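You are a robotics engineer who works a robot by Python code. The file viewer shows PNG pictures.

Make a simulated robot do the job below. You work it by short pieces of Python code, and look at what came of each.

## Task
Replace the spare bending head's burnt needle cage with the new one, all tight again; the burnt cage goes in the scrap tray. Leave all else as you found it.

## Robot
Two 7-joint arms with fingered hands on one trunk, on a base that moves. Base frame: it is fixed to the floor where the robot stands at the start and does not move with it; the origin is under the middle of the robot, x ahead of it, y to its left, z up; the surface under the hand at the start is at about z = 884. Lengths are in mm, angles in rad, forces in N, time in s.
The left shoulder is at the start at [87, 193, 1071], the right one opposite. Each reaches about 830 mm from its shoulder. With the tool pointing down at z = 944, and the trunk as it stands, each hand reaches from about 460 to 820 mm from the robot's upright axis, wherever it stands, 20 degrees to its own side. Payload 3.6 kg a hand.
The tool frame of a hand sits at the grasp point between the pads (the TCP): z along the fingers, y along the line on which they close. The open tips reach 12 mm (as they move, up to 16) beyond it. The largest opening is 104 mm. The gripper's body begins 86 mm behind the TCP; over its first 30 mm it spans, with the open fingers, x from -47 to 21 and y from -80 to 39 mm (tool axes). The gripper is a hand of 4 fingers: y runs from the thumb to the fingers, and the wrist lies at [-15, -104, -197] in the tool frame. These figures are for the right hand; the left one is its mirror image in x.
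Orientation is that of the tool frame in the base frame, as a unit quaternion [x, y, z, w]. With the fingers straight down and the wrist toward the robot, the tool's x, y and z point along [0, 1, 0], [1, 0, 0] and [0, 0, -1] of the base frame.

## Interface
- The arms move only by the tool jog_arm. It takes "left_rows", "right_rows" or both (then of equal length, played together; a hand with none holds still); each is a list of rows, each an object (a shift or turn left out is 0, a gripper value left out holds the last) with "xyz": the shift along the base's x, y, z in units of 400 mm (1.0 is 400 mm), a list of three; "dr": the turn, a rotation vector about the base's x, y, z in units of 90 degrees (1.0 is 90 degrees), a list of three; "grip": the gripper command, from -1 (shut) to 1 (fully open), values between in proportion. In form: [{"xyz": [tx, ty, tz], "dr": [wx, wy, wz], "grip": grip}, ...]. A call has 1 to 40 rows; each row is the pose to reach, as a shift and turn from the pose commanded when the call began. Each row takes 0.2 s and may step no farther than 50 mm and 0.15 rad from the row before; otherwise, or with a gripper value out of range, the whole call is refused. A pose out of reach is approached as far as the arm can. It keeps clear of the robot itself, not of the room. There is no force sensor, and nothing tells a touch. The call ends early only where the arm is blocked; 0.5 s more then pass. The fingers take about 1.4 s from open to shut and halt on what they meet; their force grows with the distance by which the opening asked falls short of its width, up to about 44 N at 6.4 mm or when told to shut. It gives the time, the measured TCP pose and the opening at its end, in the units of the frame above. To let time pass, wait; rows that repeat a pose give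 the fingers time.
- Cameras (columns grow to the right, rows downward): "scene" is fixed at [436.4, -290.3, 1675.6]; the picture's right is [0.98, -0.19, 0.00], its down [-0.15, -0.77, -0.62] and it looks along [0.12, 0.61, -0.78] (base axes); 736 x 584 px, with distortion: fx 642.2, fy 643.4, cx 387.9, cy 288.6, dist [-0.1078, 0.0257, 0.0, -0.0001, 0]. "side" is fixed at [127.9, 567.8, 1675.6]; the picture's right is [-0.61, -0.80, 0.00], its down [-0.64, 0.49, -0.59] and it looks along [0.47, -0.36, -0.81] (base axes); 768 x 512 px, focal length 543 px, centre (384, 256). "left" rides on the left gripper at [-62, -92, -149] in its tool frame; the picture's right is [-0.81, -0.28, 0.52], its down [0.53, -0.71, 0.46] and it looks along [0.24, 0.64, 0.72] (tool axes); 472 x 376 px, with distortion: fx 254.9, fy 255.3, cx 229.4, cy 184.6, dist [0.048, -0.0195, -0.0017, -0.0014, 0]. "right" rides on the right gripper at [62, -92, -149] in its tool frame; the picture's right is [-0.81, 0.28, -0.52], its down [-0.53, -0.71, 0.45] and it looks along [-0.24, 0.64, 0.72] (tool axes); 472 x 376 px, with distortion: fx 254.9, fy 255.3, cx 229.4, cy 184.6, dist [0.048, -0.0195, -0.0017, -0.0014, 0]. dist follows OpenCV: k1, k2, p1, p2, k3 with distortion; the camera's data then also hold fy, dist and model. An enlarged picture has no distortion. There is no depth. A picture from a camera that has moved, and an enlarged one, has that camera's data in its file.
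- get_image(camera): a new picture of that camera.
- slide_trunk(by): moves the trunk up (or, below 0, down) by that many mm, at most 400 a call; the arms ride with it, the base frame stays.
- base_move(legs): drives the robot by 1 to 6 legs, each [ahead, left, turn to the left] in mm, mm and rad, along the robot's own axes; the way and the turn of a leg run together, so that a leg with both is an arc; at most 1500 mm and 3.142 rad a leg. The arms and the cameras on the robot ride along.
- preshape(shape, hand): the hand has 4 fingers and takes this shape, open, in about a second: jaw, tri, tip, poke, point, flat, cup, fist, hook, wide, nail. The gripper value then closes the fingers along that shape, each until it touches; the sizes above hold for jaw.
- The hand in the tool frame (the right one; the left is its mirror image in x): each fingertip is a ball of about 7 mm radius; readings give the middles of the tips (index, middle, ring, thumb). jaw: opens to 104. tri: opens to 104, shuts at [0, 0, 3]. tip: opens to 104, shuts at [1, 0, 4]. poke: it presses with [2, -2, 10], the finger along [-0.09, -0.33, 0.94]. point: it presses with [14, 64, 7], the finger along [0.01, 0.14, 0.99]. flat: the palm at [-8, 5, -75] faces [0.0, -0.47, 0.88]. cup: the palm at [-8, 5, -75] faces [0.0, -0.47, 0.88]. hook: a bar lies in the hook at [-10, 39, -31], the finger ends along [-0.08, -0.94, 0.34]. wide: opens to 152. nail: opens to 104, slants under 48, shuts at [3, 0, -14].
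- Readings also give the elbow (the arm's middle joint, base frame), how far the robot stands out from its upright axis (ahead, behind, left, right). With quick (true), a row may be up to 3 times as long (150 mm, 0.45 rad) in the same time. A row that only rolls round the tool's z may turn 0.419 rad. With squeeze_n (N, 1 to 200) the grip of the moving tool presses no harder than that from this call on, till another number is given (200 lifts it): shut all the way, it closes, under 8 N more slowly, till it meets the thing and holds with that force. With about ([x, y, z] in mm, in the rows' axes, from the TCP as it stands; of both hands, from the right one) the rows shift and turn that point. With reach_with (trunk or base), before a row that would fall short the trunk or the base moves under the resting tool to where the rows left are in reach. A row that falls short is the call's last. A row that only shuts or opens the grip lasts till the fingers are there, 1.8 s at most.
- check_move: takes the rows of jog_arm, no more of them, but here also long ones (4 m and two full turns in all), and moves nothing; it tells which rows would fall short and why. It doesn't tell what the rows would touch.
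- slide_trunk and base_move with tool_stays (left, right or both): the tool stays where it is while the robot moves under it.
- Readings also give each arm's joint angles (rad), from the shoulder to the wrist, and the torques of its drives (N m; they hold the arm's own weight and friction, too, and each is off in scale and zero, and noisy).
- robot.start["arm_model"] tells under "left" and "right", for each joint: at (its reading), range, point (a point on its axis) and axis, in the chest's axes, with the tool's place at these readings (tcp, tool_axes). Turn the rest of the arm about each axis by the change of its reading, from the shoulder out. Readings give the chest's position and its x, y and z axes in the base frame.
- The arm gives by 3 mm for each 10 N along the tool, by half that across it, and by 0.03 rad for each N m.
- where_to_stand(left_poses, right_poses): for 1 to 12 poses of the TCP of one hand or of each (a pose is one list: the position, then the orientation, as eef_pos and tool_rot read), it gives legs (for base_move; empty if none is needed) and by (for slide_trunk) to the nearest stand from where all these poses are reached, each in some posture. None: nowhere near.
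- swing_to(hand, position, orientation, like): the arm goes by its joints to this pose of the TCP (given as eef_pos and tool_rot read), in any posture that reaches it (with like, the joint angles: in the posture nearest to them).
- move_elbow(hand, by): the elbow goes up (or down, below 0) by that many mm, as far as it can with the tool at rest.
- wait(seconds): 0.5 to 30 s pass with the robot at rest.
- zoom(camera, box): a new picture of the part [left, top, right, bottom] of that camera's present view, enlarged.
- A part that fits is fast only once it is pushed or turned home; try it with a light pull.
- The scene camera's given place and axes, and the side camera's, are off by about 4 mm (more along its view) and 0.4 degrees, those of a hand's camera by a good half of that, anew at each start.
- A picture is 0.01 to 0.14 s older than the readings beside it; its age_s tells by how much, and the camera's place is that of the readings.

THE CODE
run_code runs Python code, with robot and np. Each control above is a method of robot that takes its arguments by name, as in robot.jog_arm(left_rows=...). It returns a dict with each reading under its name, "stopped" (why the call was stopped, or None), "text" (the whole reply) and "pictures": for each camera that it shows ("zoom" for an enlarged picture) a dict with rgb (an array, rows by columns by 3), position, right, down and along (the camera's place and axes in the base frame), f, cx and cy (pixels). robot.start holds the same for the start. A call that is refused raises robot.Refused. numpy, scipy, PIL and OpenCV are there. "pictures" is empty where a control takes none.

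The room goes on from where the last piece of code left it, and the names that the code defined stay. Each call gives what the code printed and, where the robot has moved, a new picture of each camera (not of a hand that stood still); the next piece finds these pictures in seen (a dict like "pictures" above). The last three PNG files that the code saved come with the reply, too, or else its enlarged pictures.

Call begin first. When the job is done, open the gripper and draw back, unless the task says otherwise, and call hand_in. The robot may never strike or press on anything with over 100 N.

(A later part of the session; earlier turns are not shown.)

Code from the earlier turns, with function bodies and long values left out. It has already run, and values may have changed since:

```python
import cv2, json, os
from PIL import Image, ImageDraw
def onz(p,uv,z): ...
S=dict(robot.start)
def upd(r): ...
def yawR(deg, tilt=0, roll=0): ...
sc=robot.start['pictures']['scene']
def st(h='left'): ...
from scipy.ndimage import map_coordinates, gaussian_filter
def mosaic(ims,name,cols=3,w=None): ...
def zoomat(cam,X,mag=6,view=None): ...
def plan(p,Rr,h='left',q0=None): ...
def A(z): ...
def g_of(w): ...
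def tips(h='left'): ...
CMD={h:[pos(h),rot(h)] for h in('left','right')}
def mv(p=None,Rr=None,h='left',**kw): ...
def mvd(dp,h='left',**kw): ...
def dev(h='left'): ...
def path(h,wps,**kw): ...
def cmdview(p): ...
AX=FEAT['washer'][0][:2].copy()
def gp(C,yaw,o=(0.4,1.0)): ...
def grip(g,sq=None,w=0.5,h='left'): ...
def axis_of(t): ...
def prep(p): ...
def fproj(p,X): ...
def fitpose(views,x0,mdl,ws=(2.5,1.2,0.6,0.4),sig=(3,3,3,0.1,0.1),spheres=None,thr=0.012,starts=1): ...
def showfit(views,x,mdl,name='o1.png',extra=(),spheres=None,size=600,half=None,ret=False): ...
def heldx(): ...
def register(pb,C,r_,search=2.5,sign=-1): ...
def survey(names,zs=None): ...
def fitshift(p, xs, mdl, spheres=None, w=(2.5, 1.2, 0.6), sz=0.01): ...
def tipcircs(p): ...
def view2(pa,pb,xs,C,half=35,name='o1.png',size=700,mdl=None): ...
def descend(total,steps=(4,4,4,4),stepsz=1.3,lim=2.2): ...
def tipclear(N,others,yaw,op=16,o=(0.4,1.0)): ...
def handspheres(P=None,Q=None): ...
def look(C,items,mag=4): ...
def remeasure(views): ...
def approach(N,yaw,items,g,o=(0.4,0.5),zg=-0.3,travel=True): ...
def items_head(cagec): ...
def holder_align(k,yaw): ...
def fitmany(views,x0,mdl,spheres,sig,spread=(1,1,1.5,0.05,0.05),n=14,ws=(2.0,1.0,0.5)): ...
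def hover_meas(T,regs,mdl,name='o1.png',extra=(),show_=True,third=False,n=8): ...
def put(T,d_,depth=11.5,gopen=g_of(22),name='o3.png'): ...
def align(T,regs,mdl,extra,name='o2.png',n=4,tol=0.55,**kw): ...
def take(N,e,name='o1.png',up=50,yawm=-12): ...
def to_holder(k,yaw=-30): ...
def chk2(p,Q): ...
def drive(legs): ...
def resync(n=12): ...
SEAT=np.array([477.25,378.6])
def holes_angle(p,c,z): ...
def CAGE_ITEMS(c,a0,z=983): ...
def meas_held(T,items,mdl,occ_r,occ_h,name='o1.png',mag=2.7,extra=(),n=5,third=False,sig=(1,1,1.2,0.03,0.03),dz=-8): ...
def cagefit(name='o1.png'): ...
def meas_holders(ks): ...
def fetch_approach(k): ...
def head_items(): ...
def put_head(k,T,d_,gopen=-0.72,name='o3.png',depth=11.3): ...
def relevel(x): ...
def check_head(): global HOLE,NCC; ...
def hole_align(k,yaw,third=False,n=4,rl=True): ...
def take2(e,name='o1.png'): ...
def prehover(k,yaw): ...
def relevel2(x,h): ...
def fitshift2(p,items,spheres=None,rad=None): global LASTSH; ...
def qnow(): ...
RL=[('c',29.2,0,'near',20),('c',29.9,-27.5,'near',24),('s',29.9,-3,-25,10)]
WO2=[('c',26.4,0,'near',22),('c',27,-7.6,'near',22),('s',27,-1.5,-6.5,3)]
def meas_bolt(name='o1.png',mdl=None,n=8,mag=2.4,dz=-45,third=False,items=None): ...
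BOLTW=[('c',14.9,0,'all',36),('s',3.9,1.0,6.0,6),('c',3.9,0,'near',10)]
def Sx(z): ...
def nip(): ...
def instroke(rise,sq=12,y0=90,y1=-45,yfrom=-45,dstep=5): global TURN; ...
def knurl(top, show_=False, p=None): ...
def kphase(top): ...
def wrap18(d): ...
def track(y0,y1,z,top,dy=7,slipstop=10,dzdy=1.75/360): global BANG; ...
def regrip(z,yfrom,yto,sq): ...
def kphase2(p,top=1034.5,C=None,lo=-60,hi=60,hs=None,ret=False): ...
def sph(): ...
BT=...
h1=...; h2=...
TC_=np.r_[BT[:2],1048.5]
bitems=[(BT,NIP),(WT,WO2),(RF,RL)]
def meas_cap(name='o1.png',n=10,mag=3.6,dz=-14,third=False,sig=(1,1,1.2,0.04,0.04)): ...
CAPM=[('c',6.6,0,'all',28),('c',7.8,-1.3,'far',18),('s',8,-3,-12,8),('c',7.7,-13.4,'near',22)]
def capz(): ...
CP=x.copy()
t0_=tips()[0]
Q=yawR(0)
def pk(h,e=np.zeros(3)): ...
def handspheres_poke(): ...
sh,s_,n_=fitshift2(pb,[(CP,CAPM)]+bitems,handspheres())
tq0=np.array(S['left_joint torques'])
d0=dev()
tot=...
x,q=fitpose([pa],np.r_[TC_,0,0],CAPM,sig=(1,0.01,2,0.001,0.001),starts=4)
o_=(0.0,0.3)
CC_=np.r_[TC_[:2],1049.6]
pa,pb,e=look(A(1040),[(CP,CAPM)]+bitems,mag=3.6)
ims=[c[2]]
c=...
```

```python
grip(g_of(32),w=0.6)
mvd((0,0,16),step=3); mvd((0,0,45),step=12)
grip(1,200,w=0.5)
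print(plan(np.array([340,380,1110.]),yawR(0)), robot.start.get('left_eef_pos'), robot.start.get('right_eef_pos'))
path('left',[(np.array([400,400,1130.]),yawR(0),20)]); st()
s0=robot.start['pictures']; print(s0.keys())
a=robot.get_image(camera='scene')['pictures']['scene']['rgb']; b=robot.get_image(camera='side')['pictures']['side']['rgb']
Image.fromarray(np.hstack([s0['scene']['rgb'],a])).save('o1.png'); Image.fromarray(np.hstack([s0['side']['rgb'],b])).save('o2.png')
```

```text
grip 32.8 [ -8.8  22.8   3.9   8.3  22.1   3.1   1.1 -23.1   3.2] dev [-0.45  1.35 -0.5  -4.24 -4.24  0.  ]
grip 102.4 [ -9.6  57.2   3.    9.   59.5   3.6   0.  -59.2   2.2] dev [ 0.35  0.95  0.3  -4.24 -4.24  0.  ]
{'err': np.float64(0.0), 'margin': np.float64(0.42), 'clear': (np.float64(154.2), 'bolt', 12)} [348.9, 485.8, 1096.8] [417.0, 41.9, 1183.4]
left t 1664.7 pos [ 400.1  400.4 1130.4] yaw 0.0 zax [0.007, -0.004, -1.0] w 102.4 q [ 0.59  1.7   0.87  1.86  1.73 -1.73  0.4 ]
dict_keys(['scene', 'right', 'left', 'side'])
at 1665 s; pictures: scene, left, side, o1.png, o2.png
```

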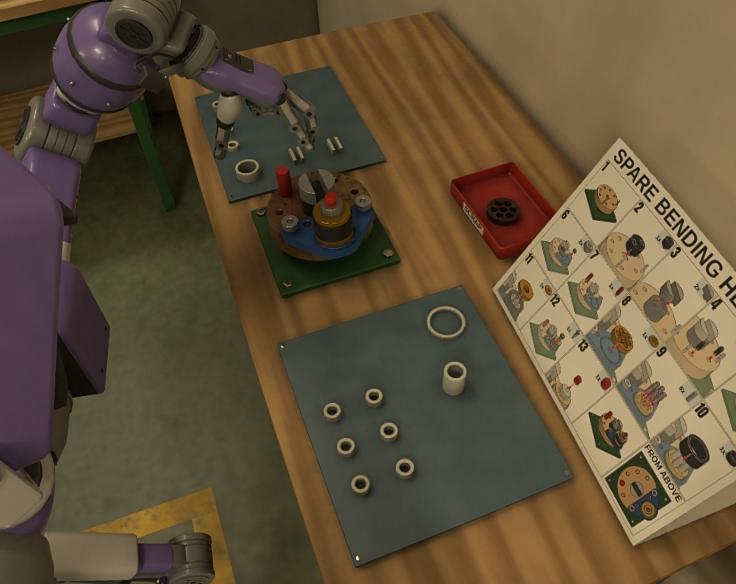

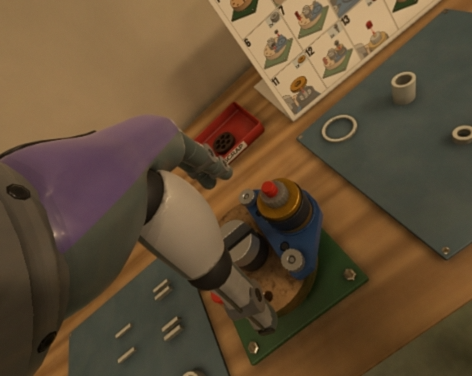

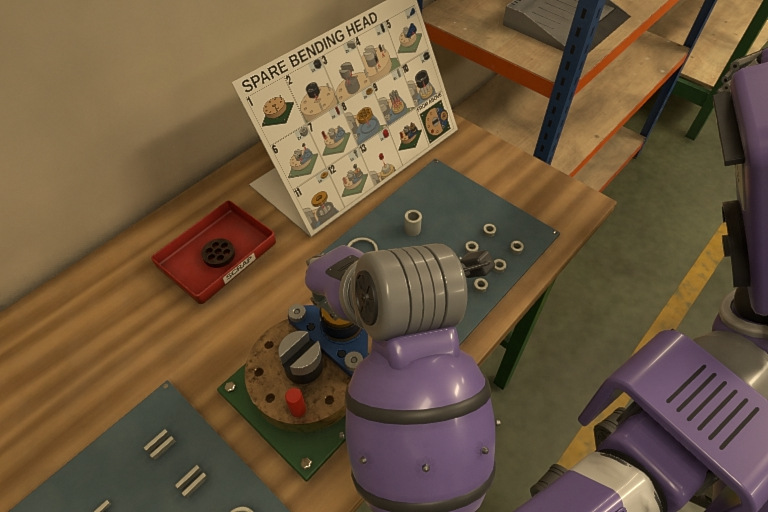

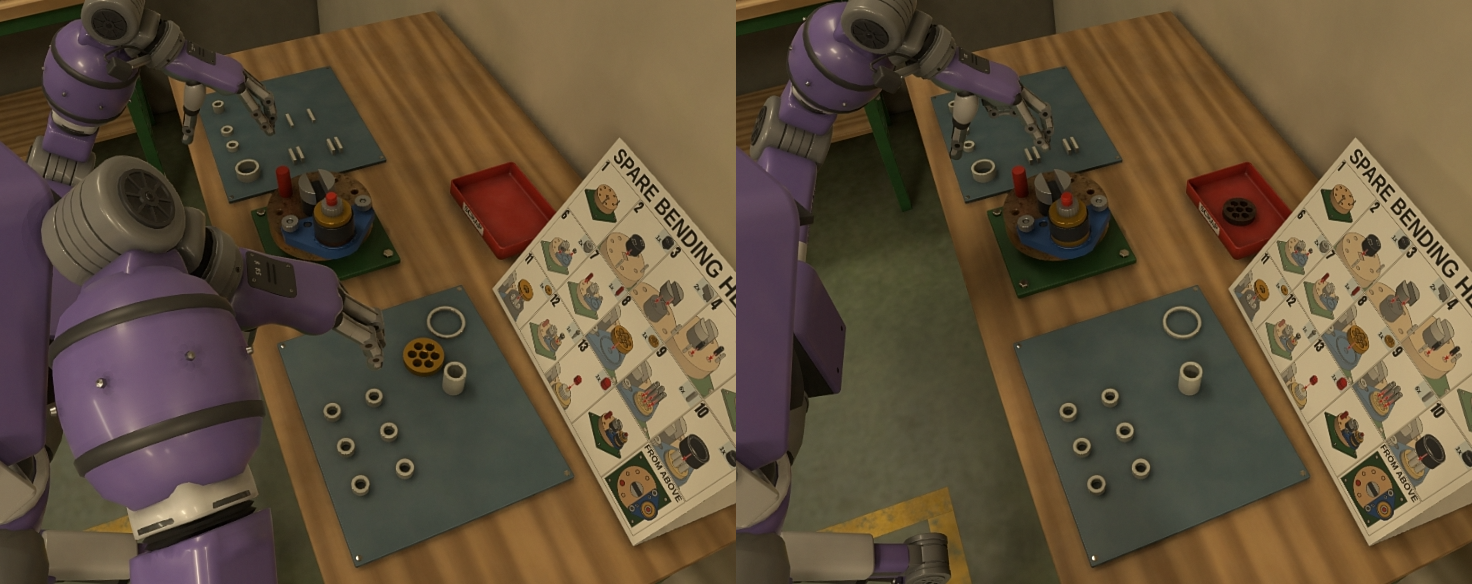

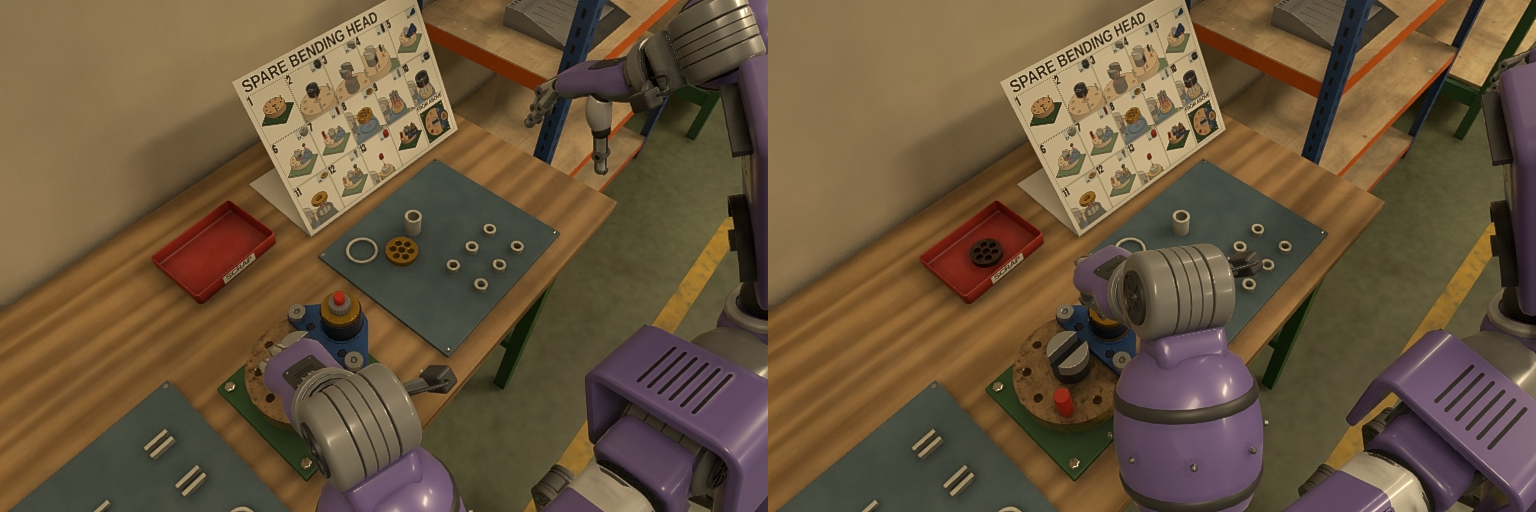

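```python
path('left',[(np.array([345,490,1135.]),yawR(0),20)]); upd(robot.wait(seconds=1.5)); st()
pa=zoomat('scene',A(1015)); ps=zoomat('side',A(1015))
def same(pref,pnow,C,half=75,size=700):
    out=[]
    for p in(pref,pnow):
        prep(p); u,sc_=fproj(p,np.array([C])); k=size/2/(half/sc_[0]); M=np.array([[k,0,size/2-u[0,0]*k],[0,k,size/2-u[0,1]*k]])
        o=cv2.warpAffine(np.ascontiguousarray(p['rgb']),M,(size,size),flags=cv2.INTER_CUBIC); out.append(np.clip(255*(o/255.)**0.75,0,255).astype(np.uint8))
    return out
mosaic(same(h1,pa,np.array([472,395,995.]),half=82),'o1.png',2)
mosaic(same(h2,ps,np.array([472,395,995.]),half=82),'o2.png',2)
for nm,vs,C in(('start',[h1,h2],AX),('now',[pa,ps],BT[:2])):
    r_=fitmany(vs,np.r_[C,1048.6,0,0],CAPM,None,(1,1,1,0.001,0.001),spread=(.4,.4,.4,0,0),n=6)[0]; print(nm,'cap',r_[1][:3],r_[2])
    r_=fitmany(vs,np.r_[C,1019.1,0,0],WO2,None,(1,1,1,0.001,0.001),spread=(.4,.4,.4,0,0),n=6)[0]; print(nm,'washer',r_[1][:3],r_[2])
    r_=fitmany(vs,np.r_[C,1010.9,0,0],RL,None,(1,1,1,0.001,0.001),spread=(.4,.4,.4,0,0),n=6)[0]; print(nm,'ring',r_[1][:3],r_[2])
pt=zoomat('scene',np.r_[onz(sc,np.array([[505,210]]),895)[0]] if False else np.array([795,480,895.]),5)
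print('knurl',kphase2(pa,C=BT[:2],lo=-35,hi=30)[:2])
Image.fromarray(pt['rgb']).save('o3.png')
```

```text
left t 1667.8 pos [ 343.1  489.9 1134.6] yaw 0.0 zax [-0.003, 0.003, -1.0] w 102.4 q [ 0.73  1.54  0.96  1.7   1.6  -2.    0.11]
start cap [ 477.6   378.14 1048.72] [(55, 84), (71, 84)]
start washer [ 477.76  378.09 1018.95] [(42, 50), (39, 50)]
start ring [ 477.75  378.02 1010.83] [(59, 64), (61, 64)]
now cap [ 476.71  378.64 1048.47] [(60, 84), (72, 84)]
now washer [ 476.46  378.35 1019.08] [(42, 50), (38, 50)]
now ring [ 476.42  378.96 1011.  ] [(61, 64), (61, 64)]
knurl (np.float64(-1.0), np.float64(0.21))
at 1668 s; pictures: scene, left, side, o1.png, o2.png, o3.png
```

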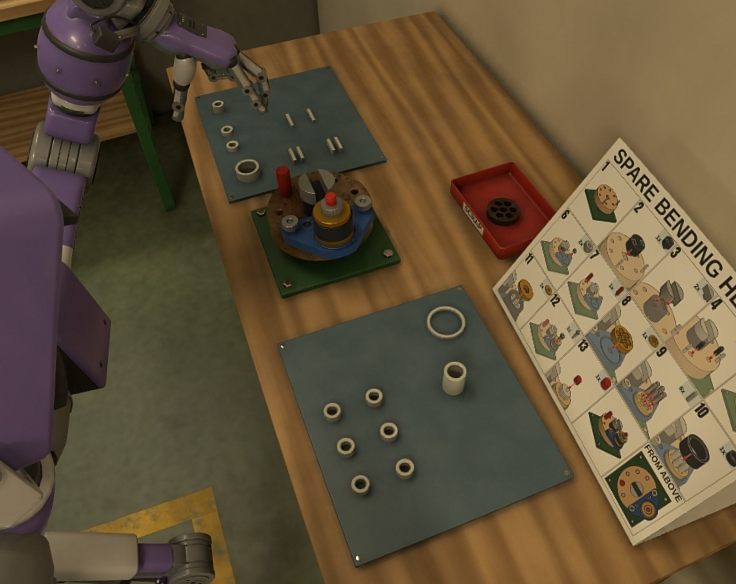

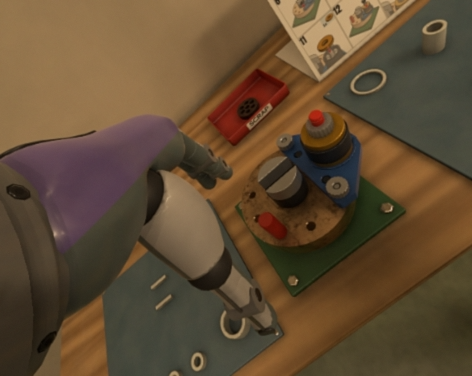

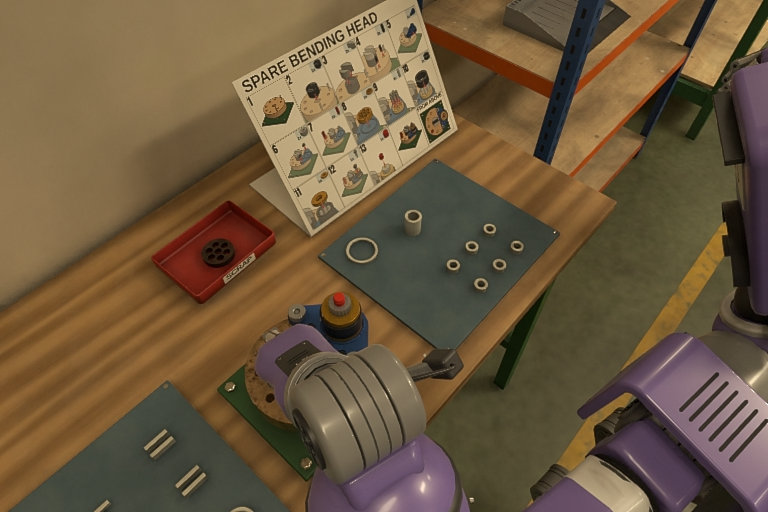

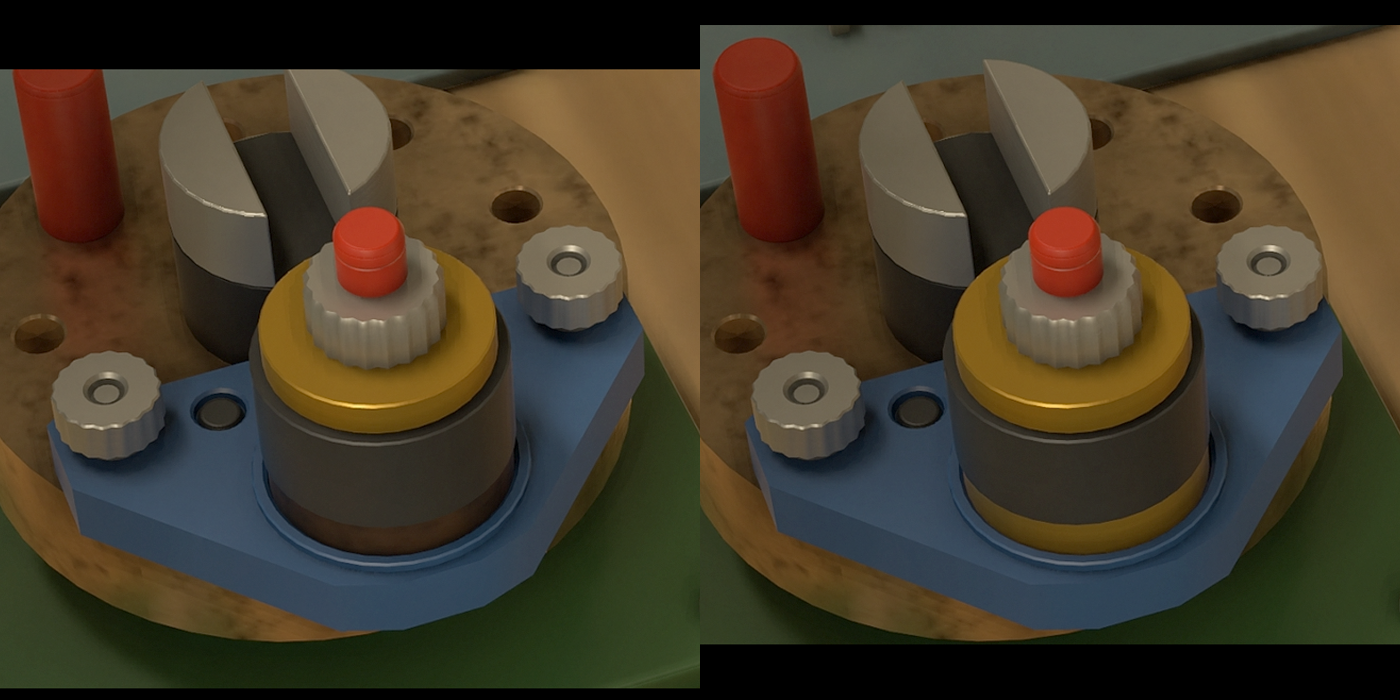

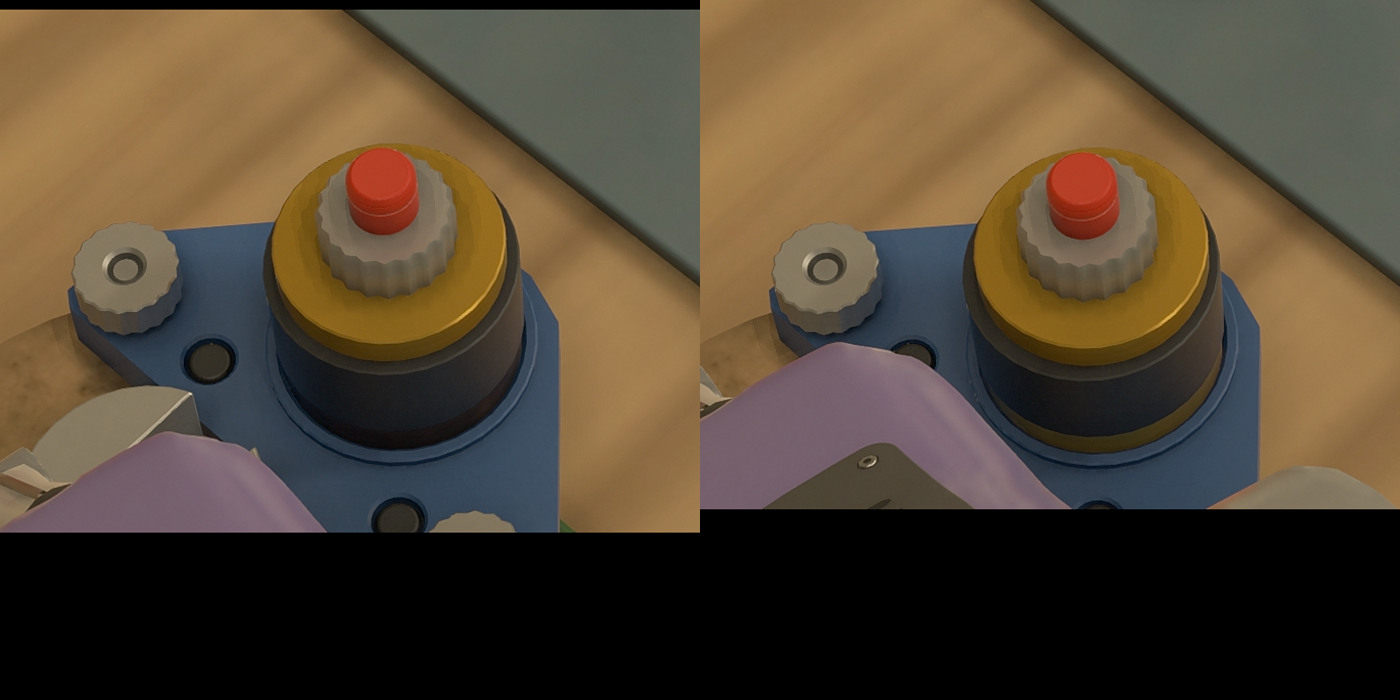

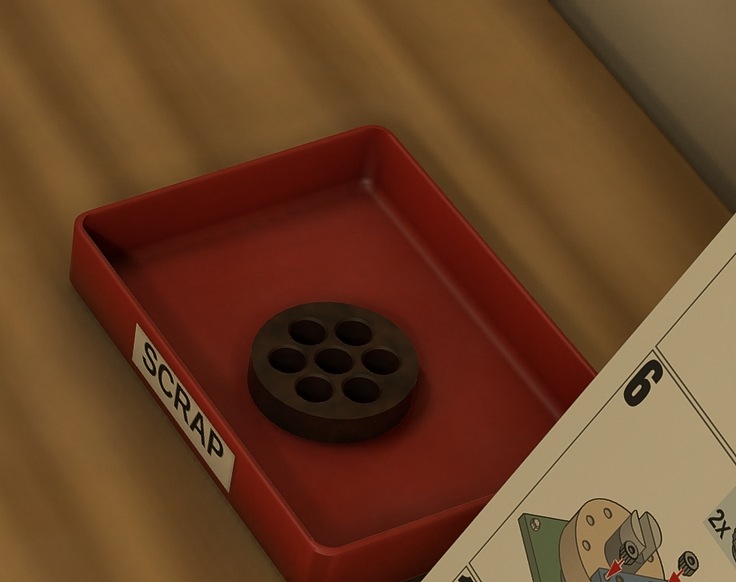

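```python
BW_=BOLTW; BOLTW=[('c',14.9,0,'near',30),('c',14.9,0,'far',10)]
for p_,nm in((pa,'scene'),(ps,'side')):
    x,q=fitpose([p_],np.r_[SEAT+[-0.26,-0.08],1034.5,0,0],BOLTW,sig=(0.3,0.3,0.01,0.001,0.001),ws=(0.8,0.5)); 
    v=p_['_o'][:2]-x[:2]; a0=np.degrees(np.arctan2(v[1],v[0])); a=np.arange(-45,45,0.5)+a0; rs=np.arange(12.5,17.01,0.1)
    X=np.array([[x[0]+r_*np.cos(np.radians(t)),x[1]+r_*np.sin(np.radians(t)),1034.5] for r_ in rs for t in a])
    u,_=fproj(p_,X); G=map_coordinates(p_['rgb'].astype(float).mean(-1),[u[:,1],u[:,0]],order=1).reshape(len(rs),len(a))
    w=np.abs(np.gradient(gaussian_filter(G,(1,1)),axis=0)[12:36])**3; rr=(w*np.arange(12,36)[:,None]).sum(0)/w.sum(0)*0.1+12.5
    c=np.linalg.lstsq(np.c_[np.cos(np.radians(20*a)),np.sin(np.radians(20*a)),np.ones(len(a)),a-a.mean(),(a-a.mean())**2],rr,rcond=None)[0]
    print(nm,'phase',round(np.degrees(np.arctan2(c[1],c[0]))/20,1),'amp',round(np.hypot(c[0],c[1]),2),x[:2]-SEAT)
BOLTW=BW_
```

```text
scene phase -3.2 amp 0.34 [-0.47 -0.03]
side phase -3.9 amp 0.38 [-0.02 -0.42]
at 1668 s; pictures: none, as the robot has not moved
```

Request:
hand_in()

```text
Handed in.
```

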